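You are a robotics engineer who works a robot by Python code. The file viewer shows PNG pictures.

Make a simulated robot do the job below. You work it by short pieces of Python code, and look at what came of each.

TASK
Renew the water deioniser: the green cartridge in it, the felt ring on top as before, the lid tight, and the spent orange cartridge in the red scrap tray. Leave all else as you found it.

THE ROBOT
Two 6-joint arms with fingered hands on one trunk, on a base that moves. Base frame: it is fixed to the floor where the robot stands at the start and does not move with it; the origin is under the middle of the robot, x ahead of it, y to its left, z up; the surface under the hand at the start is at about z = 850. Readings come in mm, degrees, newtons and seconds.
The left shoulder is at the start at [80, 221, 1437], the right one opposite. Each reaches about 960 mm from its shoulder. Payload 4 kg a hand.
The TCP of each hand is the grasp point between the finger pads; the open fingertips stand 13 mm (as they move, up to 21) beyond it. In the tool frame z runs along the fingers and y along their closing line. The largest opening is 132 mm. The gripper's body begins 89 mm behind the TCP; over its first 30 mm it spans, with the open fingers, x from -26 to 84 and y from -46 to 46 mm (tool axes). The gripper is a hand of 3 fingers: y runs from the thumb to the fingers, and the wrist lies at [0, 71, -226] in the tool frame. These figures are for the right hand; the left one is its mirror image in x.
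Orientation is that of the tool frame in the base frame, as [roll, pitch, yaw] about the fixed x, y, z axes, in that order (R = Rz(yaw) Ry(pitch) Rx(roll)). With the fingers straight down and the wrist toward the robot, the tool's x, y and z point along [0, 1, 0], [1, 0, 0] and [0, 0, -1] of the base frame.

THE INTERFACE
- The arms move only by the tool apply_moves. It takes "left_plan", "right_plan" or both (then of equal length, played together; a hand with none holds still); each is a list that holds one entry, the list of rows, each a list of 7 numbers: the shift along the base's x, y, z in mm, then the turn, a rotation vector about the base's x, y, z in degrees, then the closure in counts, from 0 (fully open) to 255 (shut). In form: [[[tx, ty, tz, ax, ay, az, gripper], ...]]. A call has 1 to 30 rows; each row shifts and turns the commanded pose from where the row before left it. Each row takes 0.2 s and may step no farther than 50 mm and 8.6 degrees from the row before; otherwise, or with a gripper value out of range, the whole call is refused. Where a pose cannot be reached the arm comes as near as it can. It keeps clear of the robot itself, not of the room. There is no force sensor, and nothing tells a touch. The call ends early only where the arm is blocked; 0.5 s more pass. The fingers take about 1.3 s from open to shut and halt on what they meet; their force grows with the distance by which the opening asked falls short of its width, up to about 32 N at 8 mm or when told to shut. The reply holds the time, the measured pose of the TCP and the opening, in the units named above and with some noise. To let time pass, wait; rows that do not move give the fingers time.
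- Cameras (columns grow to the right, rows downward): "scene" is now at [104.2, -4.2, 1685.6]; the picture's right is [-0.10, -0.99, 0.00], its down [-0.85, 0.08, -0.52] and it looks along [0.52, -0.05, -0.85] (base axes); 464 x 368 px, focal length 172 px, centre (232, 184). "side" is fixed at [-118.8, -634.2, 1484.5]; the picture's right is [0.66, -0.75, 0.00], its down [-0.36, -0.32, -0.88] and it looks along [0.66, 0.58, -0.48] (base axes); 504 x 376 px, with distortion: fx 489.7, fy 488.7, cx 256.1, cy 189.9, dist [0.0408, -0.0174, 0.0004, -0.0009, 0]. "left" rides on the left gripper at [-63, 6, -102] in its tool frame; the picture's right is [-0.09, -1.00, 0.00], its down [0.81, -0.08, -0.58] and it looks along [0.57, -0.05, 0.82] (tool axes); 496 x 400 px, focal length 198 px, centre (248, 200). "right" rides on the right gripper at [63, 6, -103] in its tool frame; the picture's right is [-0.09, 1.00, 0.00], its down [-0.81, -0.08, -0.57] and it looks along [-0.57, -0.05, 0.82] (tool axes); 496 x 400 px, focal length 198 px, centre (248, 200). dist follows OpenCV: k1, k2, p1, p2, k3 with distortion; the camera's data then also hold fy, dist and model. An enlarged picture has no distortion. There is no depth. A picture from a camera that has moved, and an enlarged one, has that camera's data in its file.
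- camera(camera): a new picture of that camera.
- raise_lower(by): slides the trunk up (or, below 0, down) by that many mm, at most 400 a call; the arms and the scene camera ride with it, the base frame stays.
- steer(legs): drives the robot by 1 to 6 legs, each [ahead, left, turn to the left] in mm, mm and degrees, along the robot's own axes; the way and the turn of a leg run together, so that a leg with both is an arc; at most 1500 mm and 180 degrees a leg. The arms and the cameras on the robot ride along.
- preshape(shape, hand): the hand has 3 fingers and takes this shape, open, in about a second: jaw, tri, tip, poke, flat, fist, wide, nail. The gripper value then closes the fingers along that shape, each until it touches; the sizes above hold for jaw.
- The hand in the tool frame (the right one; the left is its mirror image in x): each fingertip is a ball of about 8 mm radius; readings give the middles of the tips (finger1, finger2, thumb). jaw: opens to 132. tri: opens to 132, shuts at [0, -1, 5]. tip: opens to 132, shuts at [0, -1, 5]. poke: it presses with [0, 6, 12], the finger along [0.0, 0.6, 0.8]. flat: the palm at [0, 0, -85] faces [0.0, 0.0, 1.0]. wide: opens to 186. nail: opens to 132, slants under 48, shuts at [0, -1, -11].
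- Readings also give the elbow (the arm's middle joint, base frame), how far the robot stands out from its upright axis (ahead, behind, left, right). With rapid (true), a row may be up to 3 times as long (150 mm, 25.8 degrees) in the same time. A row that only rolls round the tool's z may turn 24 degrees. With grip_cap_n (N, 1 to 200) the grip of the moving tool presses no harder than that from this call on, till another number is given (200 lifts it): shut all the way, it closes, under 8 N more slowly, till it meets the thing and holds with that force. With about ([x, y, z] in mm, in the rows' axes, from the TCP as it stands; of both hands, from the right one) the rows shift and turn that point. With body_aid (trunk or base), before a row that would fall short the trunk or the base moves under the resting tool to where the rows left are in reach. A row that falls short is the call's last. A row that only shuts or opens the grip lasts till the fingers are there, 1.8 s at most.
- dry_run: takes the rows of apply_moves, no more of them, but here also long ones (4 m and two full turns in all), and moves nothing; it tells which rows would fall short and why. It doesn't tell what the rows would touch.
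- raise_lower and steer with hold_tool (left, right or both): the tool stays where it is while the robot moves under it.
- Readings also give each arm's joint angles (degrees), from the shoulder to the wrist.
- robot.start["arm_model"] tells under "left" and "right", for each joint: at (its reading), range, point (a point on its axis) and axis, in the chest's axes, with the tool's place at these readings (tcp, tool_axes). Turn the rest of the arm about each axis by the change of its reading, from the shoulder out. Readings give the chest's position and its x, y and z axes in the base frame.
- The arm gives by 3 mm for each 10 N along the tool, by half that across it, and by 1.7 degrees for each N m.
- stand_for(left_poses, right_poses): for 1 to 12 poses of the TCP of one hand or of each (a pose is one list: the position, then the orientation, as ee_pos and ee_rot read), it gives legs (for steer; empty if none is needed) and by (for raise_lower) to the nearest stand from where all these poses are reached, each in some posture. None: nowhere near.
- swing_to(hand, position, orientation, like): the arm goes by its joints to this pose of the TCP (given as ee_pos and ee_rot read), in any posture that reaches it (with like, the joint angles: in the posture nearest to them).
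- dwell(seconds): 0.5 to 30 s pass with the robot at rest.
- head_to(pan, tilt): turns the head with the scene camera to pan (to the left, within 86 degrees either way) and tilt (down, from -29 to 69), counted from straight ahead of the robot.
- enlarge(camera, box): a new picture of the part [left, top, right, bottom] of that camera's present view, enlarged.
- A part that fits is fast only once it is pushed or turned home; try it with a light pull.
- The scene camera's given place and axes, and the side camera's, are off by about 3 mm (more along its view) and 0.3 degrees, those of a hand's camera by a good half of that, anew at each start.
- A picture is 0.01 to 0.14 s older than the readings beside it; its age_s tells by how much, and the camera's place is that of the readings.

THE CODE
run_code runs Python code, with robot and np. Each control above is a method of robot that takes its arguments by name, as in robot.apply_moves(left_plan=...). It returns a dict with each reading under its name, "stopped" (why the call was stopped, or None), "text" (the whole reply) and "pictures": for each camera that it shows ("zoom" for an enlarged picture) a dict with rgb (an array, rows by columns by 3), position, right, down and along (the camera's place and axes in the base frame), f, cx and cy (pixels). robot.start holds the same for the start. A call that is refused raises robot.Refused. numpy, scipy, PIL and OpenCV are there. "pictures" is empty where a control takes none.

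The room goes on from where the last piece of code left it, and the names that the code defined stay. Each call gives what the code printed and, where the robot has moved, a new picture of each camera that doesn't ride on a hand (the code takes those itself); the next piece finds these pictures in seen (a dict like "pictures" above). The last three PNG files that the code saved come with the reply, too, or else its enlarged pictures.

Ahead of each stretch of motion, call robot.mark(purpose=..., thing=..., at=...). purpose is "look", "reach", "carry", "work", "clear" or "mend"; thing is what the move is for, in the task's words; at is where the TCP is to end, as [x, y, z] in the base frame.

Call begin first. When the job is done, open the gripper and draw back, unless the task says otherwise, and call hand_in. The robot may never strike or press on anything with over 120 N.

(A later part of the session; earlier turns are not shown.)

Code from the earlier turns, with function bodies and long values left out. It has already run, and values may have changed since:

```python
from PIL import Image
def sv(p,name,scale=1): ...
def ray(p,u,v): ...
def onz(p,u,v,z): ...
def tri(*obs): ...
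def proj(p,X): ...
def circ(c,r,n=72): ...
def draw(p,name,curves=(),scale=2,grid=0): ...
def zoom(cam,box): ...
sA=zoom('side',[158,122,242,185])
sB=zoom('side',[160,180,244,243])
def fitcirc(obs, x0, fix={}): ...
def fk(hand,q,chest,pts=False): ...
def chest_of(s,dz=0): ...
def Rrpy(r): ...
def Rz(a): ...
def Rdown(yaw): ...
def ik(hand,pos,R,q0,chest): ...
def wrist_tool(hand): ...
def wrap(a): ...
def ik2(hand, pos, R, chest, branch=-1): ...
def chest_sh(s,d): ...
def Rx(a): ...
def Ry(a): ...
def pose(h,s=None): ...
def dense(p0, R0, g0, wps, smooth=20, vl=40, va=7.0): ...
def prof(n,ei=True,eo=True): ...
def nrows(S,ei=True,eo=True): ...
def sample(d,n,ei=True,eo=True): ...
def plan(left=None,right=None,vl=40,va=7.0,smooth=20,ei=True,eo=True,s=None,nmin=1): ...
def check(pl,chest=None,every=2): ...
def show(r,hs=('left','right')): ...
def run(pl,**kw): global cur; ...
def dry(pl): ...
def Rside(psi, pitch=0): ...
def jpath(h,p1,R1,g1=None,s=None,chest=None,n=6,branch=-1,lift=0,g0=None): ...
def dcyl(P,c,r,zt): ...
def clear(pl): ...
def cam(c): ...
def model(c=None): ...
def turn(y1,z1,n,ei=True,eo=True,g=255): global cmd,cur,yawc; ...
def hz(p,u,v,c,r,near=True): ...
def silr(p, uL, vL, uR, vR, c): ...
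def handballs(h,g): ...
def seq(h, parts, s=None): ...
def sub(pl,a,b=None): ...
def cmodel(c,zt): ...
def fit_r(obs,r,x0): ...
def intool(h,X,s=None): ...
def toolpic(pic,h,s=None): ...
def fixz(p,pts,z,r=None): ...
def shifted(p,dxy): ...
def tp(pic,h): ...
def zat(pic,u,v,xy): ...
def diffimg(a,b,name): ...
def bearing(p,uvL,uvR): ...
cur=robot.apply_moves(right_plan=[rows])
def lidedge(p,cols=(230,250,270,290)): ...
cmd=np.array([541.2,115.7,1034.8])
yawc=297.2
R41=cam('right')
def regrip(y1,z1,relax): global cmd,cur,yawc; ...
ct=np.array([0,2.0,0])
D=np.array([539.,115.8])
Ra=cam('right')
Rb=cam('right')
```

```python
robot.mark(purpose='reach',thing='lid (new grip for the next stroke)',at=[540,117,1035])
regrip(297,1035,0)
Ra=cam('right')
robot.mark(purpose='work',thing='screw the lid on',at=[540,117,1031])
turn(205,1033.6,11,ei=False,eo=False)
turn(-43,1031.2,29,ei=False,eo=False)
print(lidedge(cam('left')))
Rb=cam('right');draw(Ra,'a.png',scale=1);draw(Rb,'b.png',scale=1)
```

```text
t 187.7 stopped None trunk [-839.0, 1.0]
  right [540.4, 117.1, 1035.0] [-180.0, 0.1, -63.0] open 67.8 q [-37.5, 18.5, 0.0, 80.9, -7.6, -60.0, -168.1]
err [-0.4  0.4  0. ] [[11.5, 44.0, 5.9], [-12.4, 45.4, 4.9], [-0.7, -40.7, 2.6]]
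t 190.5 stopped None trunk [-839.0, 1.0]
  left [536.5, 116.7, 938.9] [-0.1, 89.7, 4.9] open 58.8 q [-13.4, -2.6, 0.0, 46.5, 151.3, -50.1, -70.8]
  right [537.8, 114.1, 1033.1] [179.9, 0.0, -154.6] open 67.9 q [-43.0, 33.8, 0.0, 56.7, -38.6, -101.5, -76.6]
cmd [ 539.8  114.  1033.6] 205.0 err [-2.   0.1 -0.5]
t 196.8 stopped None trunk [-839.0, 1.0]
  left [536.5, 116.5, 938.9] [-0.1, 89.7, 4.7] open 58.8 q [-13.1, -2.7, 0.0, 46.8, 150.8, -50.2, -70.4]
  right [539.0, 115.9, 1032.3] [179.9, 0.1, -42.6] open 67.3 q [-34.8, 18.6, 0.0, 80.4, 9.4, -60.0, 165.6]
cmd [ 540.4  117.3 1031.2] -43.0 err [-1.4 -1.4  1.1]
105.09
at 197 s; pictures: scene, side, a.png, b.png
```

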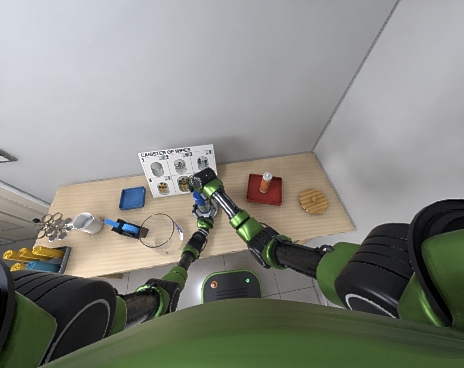

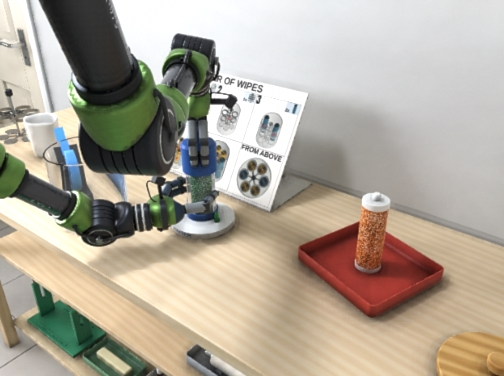

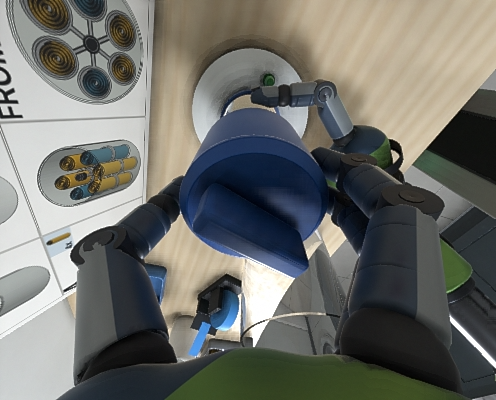

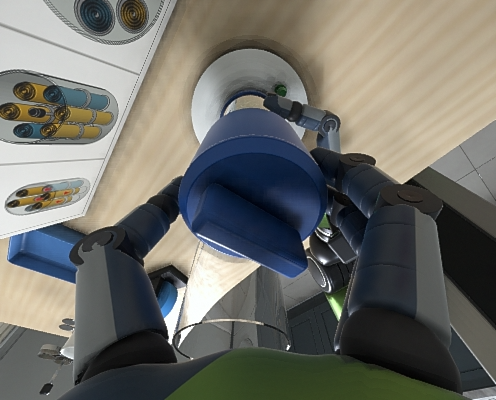

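```python
robot.mark(purpose='reach',thing='lid (new grip for tightening)',at=[537,116,1033])
regrip(80,1033,0)
def wingang(p):
    return p
Ra=zoom('right',[165,100,345,300]);draw(Ra,'a.png',scale=1)
robot.mark(purpose='work',thing='tighten the lid',at=[537,117,1032])
turn(15,1032,10)
print(lidedge(cam('left')))
Rb=zoom('right',[165,100,345,300]);draw(Rb,'b.png',scale=1)
```

```text
t 201.5 stopped None trunk [-839.0, 1.0]
  right [535.0, 116.1, 1032.6] [179.8, 0.2, 80.5] open 68.4 q [-31.9, 42.1, 0.0, 41.7, 27.4, -113.4, 45.6]
err [-2.  -0.  -0.4] [[12.6, 43.7, 4.9], [-12.0, 43.7, 5.3], [0.1, -41.2, 4.2]]
t 204.2 stopped None trunk [-839.0, 1.0]
  left [536.5, 116.6, 939.0] [-0.1, 89.7, 4.7] open 58.8 q [-13.2, -2.7, 0.0, 46.8, 150.9, -50.1, -70.5]
  right [537.6, 118.7, 1032.0] [179.9, 0.1, 17.1] open 68.5 q [-29.6, 26.9, 0.0, 67.7, 38.9, -85.6, 102.7]
cmd [ 538.5  117.7 1032. ] 15.0 err [-0.9  1.   0. ]
107.03
at 204 s; pictures: scene, side, a.png, b.png
```

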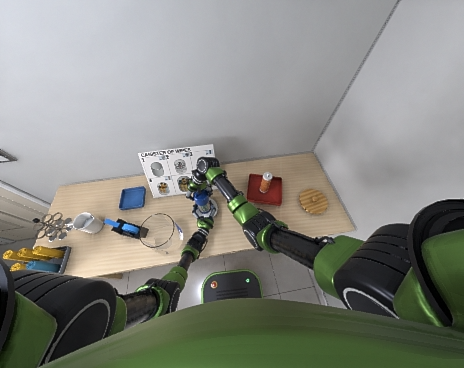

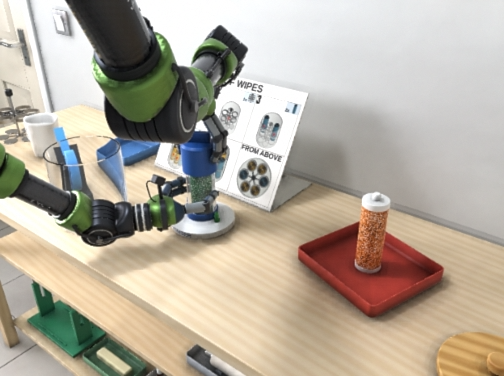

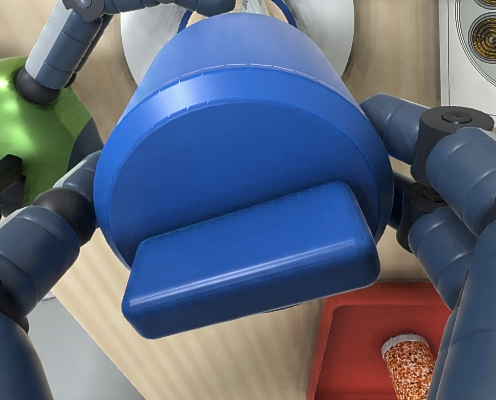

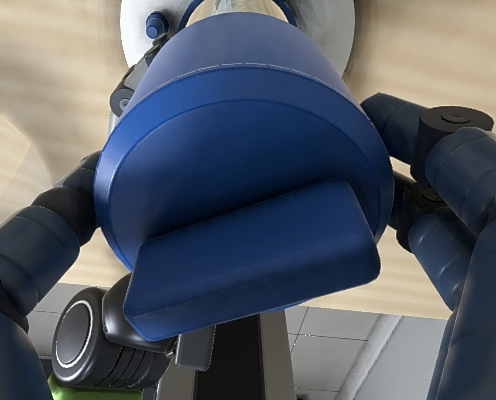

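```python
Sa=zoom('scene',[185,180,220,210])
turn(8,1032,3)
print(lidedge(cam('left')))
Rc=zoom('right',[165,100,345,300]);draw(Rc,'b.png',scale=1)
Sb=zoom('scene',[185,180,220,210]);draw(Sa,'a.png',scale=1);draw(Sb,'c.png',scale=1)
```

```text
t 205.3 stopped None trunk [-839.0, 1.0]
  left [536.7, 116.4, 939.0] [-9.8, 89.7, -5.8] open 58.8 q [-12.3, -2.6, 0.0, 46.6, 148.6, -50.8, -69.0]
  right [536.0, 117.5, 1031.5] [179.8, 0.2, 11.2] open 68.0 q [-29.8, 25.7, 0.0, 69.6, 37.9, -82.5, 107.8]
cmd [ 538.7  117.8 1032. ] 8.0 err [-2.7 -0.3 -0.5]
106.96
at 205 s; pictures: scene, side, b.png, a.png, c.png
```

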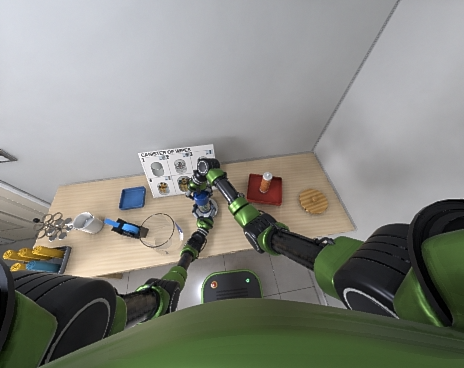

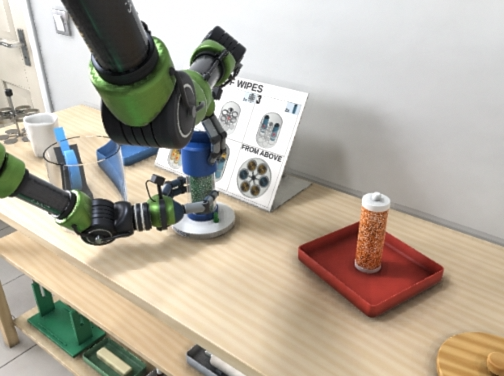

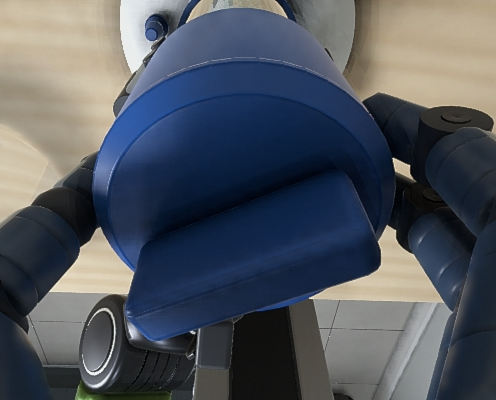

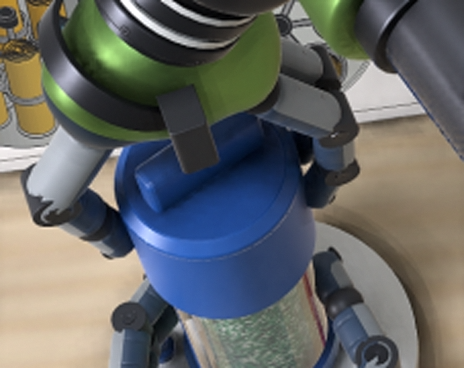

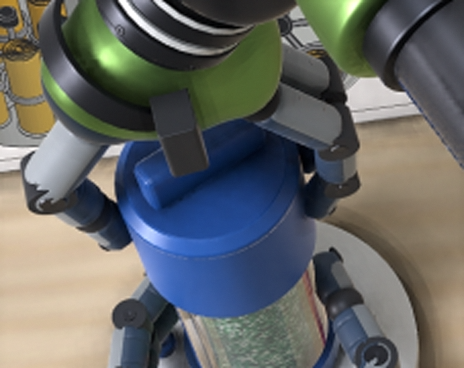

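```python
robot.mark(purpose='clear',thing='lid and deioniser',at=[500,-40,1130])
cur=robot.apply_moves(right_plan=[[[0,0,0,0,0,0,50]]],left_plan=[[[0,0,0,0,0,0,30]]]);G={'left':30,'right':50};show(cur)
pL,RL=pose('left');pR,RR=pose('right')
OBS={'deion':(np.array([538,116.]),39.5,1079),'glass':([381,326],82,1029),'orange':(np.array([640,-267.]),26,1030)}
R_=seq('right',[([(pR+[0,0,85],None,30),([530,-40,1140],Rdown(8),0)],None,dict(vl=30,smooth=20))])
n=len(R_[0])
L_=seq('left',[([([480,111,975],Rside(2,3),10),([440,108,1030],Rside(-2,10),0)],n,dict(vl=30,smooth=20))])
pl={'left':L_,'right':R_};check(pl,every=4);clear(pl)
t=robot.dry_run(left_plan=[L_[0]],right_plan=[R_[0]])['text'];print(t)
```

```text
t 207.4 stopped None trunk [-839.0, 1.0]
  left [536.8, 116.7, 939.1] [1.7, 89.7, 6.7] open 115.0 q [-13.2, -2.7, 0.0, 46.8, 151.0, -50.1, -70.5]
  right [537.9, 118.0, 1030.9] [179.9, 0.3, 8.6] open 105.3 q [-29.8, 25.3, 0.0, 70.2, 37.4, -81.0, 110.1]
left 11 rows
   0 [536.8 116.7 939.1] W [305.9 167.4 938. ] [-13.3  -1.9   0.   45.4 151.4 -50.4 -70.8] 0.0 13
   4 [501.5 113.2 961.8] W [272.5 171.5 969. ] [-14.4 -12.1   0.   63.2 145.7 -42.7 -62.7] 0.0 18
   8 [ 454.9  109.1 1009.6] W [ 231.8  181.8 1038.8] [-14.4 -25.3   0.   87.3 126.8 -33.4 -39.8] 0.0 37
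   11 [ 440.  108. 1030.] W [ 220.4  186.4 1069.2] [-13.8 -29.4   0.   95.5 115.9 -31.9 -27.3] 0.0 37
right 11 rows
   0 [ 537.9  118.  1030.9] W [ 549.6   48.6 1256.6] [-29.7  26.1   0.   68.3  37.5 -80.4 109.5] 0.0 35
   4 [ 537.7  113.6 1103.7] W [ 549.3   44.2 1329.4] [-29.3  26.6   0.   79.7  37.  -90.1 116.4] 0.0 25
   8 [ 532.2    3.4 1133.4] W [ 542.5  -66.4 1359. ] [ -18.4   20.     0.    95.    40.4 -102.9  114. ] 0.0 12
   11 [ 530.  -40. 1140.] W [ 539.9 -110.1 1365.6] [ -13.5   18.2    0.    98.8   42.  -107.2  112. ] 0.0 8
left {'deion': (17, 0), 'glass': (31, 0), 'orange': (296, 0), 'table': (25, 0), 'sign': (134, 0)}
right {'deion': (10, 0), 'glass': (114, 0), 'orange': (176, 11), 'table': (166, 0), 'sign': (174, 0)}
hands 56 0
every row is in reach
left fingertips at the last pose, as now bent (base frame): [[450.0, 174.0, 1040.0], [446.0, 175.0, 1016.0], [442.0, 41.0, 1029.0]]
right fingertips at the last pose, as now bent (base frame): [[551.0, -99.0, 1135.0], [527.0, -102.0, 1135.0], [522.0, 21.0, 1137.0]]
at 207 s; pictures: scene, side
```

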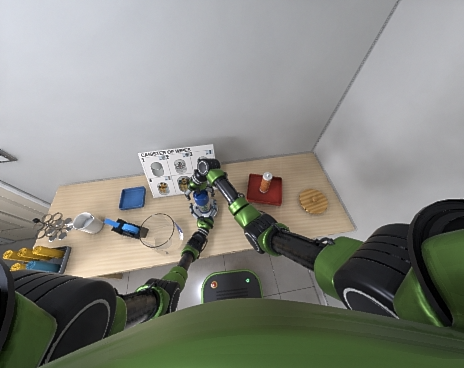

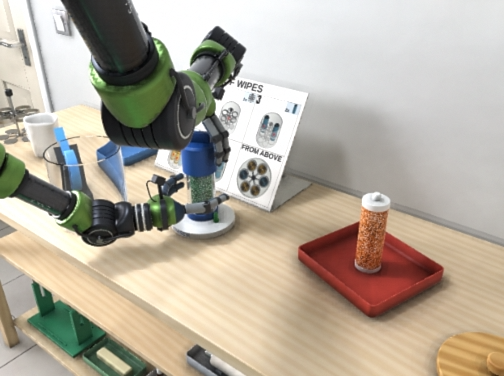

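```python
run(pl)
F1=zoom('side',[158,122,242,185]);F2=zoom('side',[160,180,244,243])
def pair(a,b,name):
    A=np.asarray(a['rgb']).astype(np.uint8);B=np.asarray(b['rgb']).astype(np.uint8);Image.fromarray(np.hstack([A,B])).save(name)
pair(sA,F1,'a.png');pair(sB,F2,'b.png')
draw(cam('left'),'c.png',model([538,116.5]))
```

```text
t 210.6 stopped None trunk [-839.0, 1.0]
  left [439.7, 107.5, 1030.0] [-177.2, 79.8, -179.2] open 131.3 q [-14.1, -29.9, 0.0, 96.1, 116.3, -31.7, -27.3]
  right [531.7, -41.2, 1142.0] [-179.7, 0.0, 8.0] open 128.5 q [-13.3, 17.9, 0.0, 100.1, 42.5, -107.7, 112.5]
at 211 s; pictures: scene, side, a.png, b.png, c.png
```

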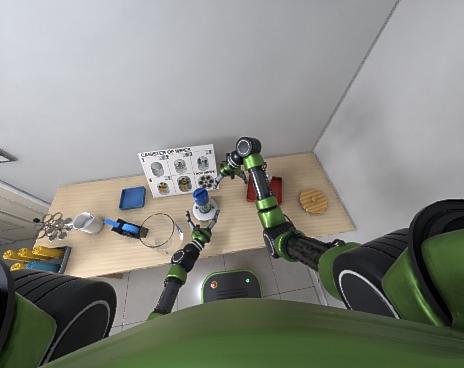

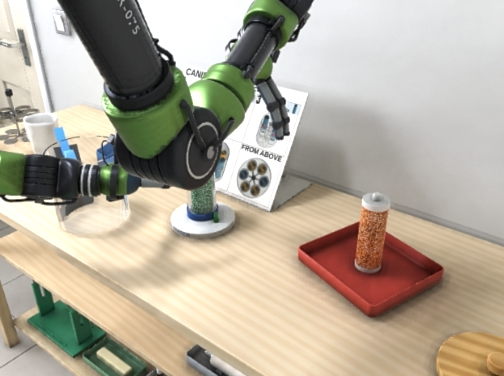

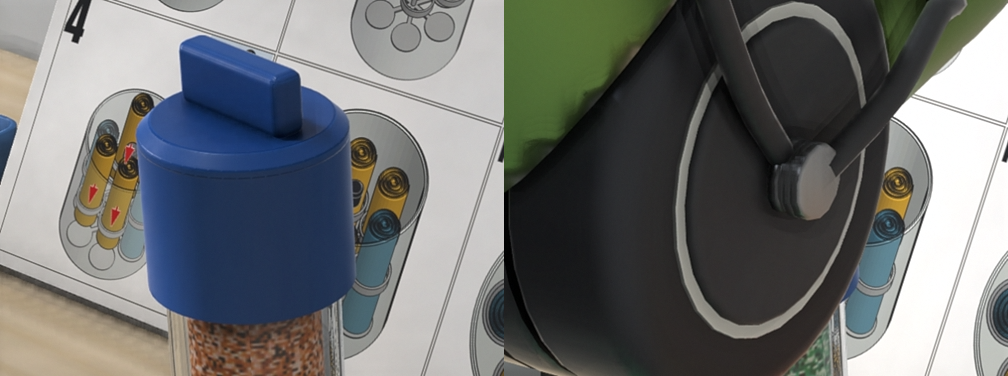

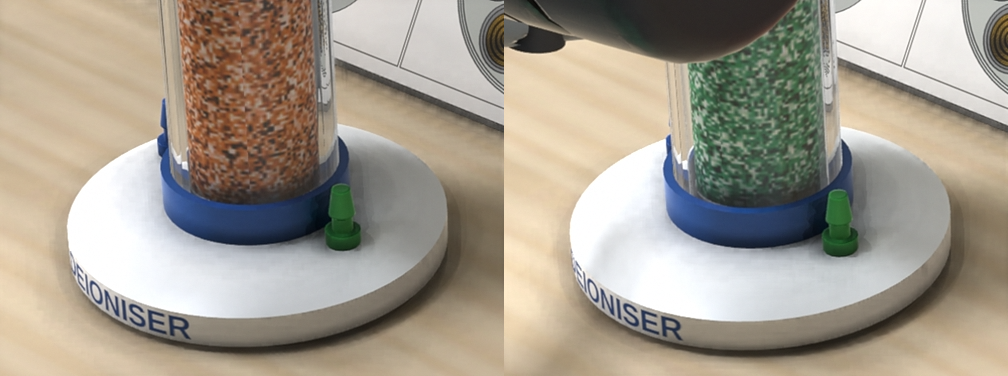

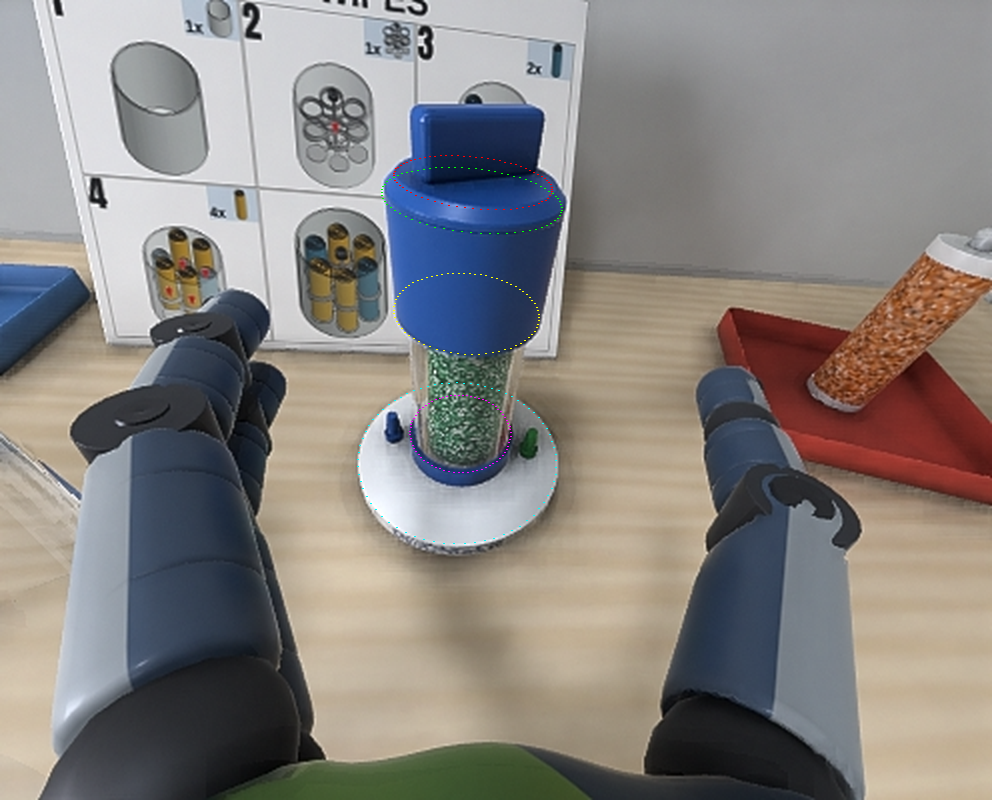

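```python
F3=zoom('scene',[178,178,232,222]);draw(F3,'a.png')
F4=zoom('scene',[20,130,350,290]);draw(F4,'b.png')
F5=zoom('left',[170,40,320,280]);draw(F5,'c.png')
```

```text
at 211 s; pictures: a.png, b.png, c.png
```

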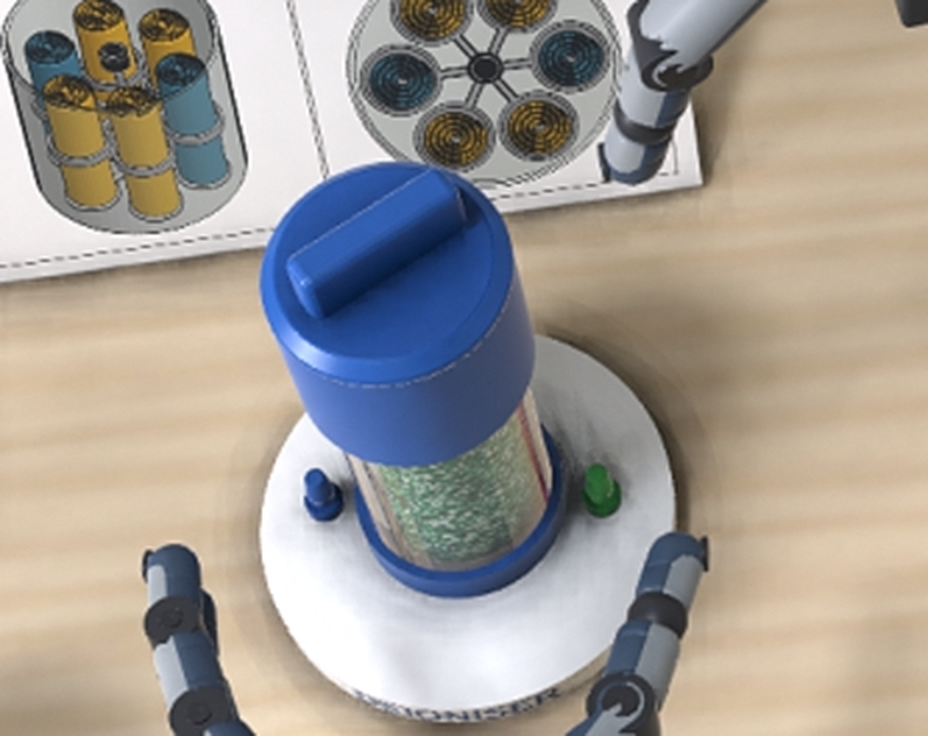

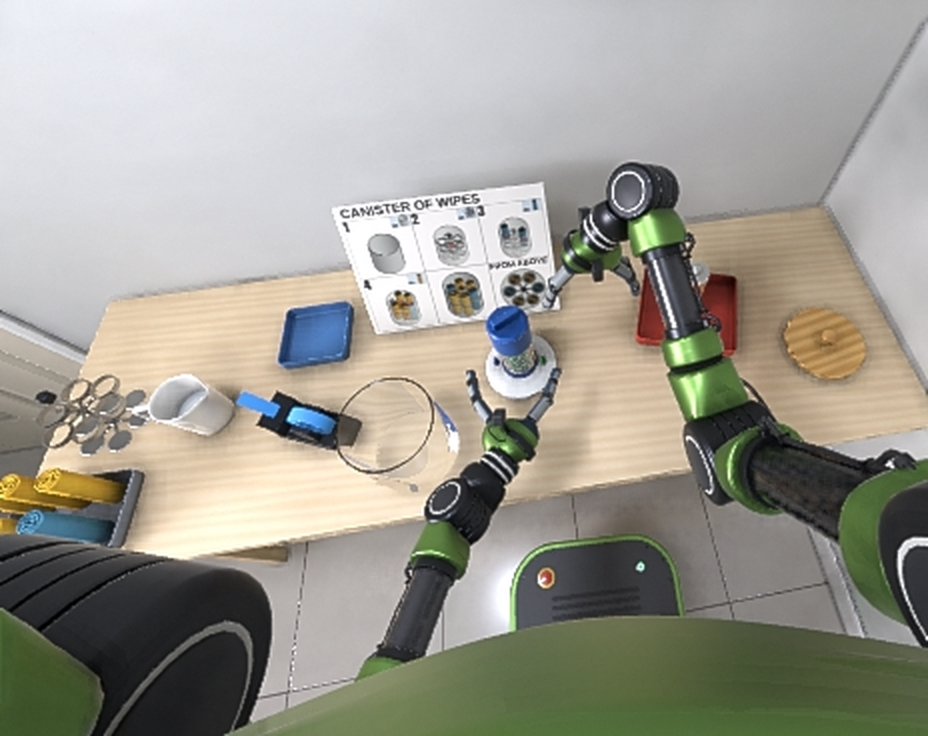

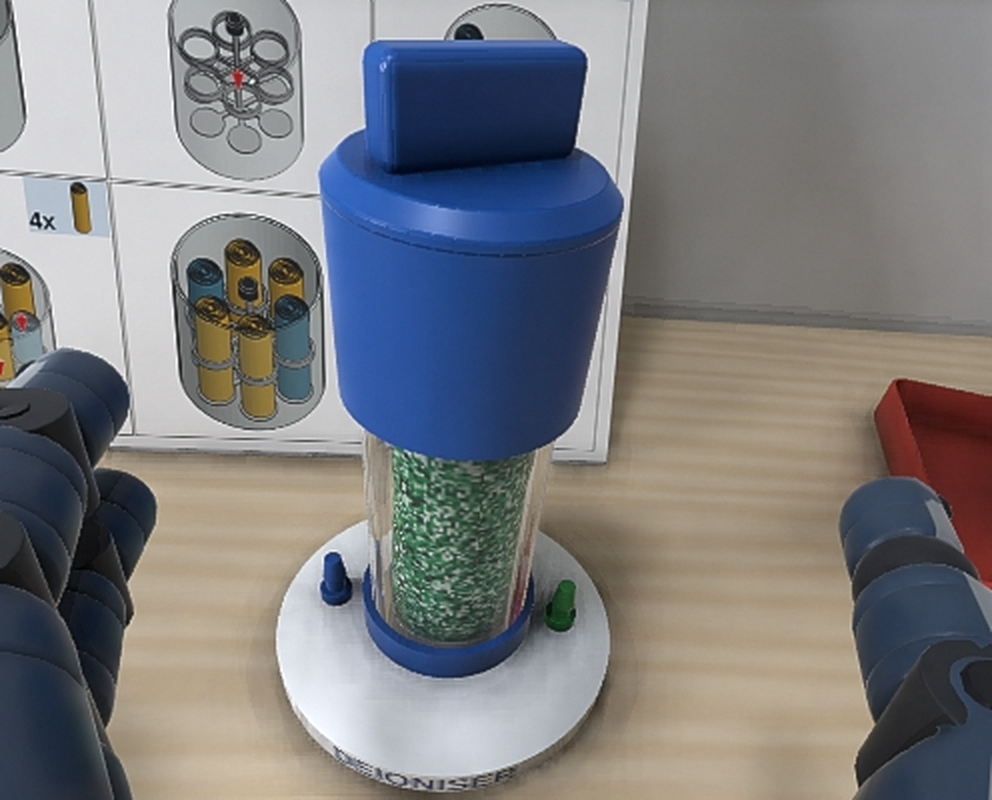

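Request:
hand_in()

```text
Handed in.
```

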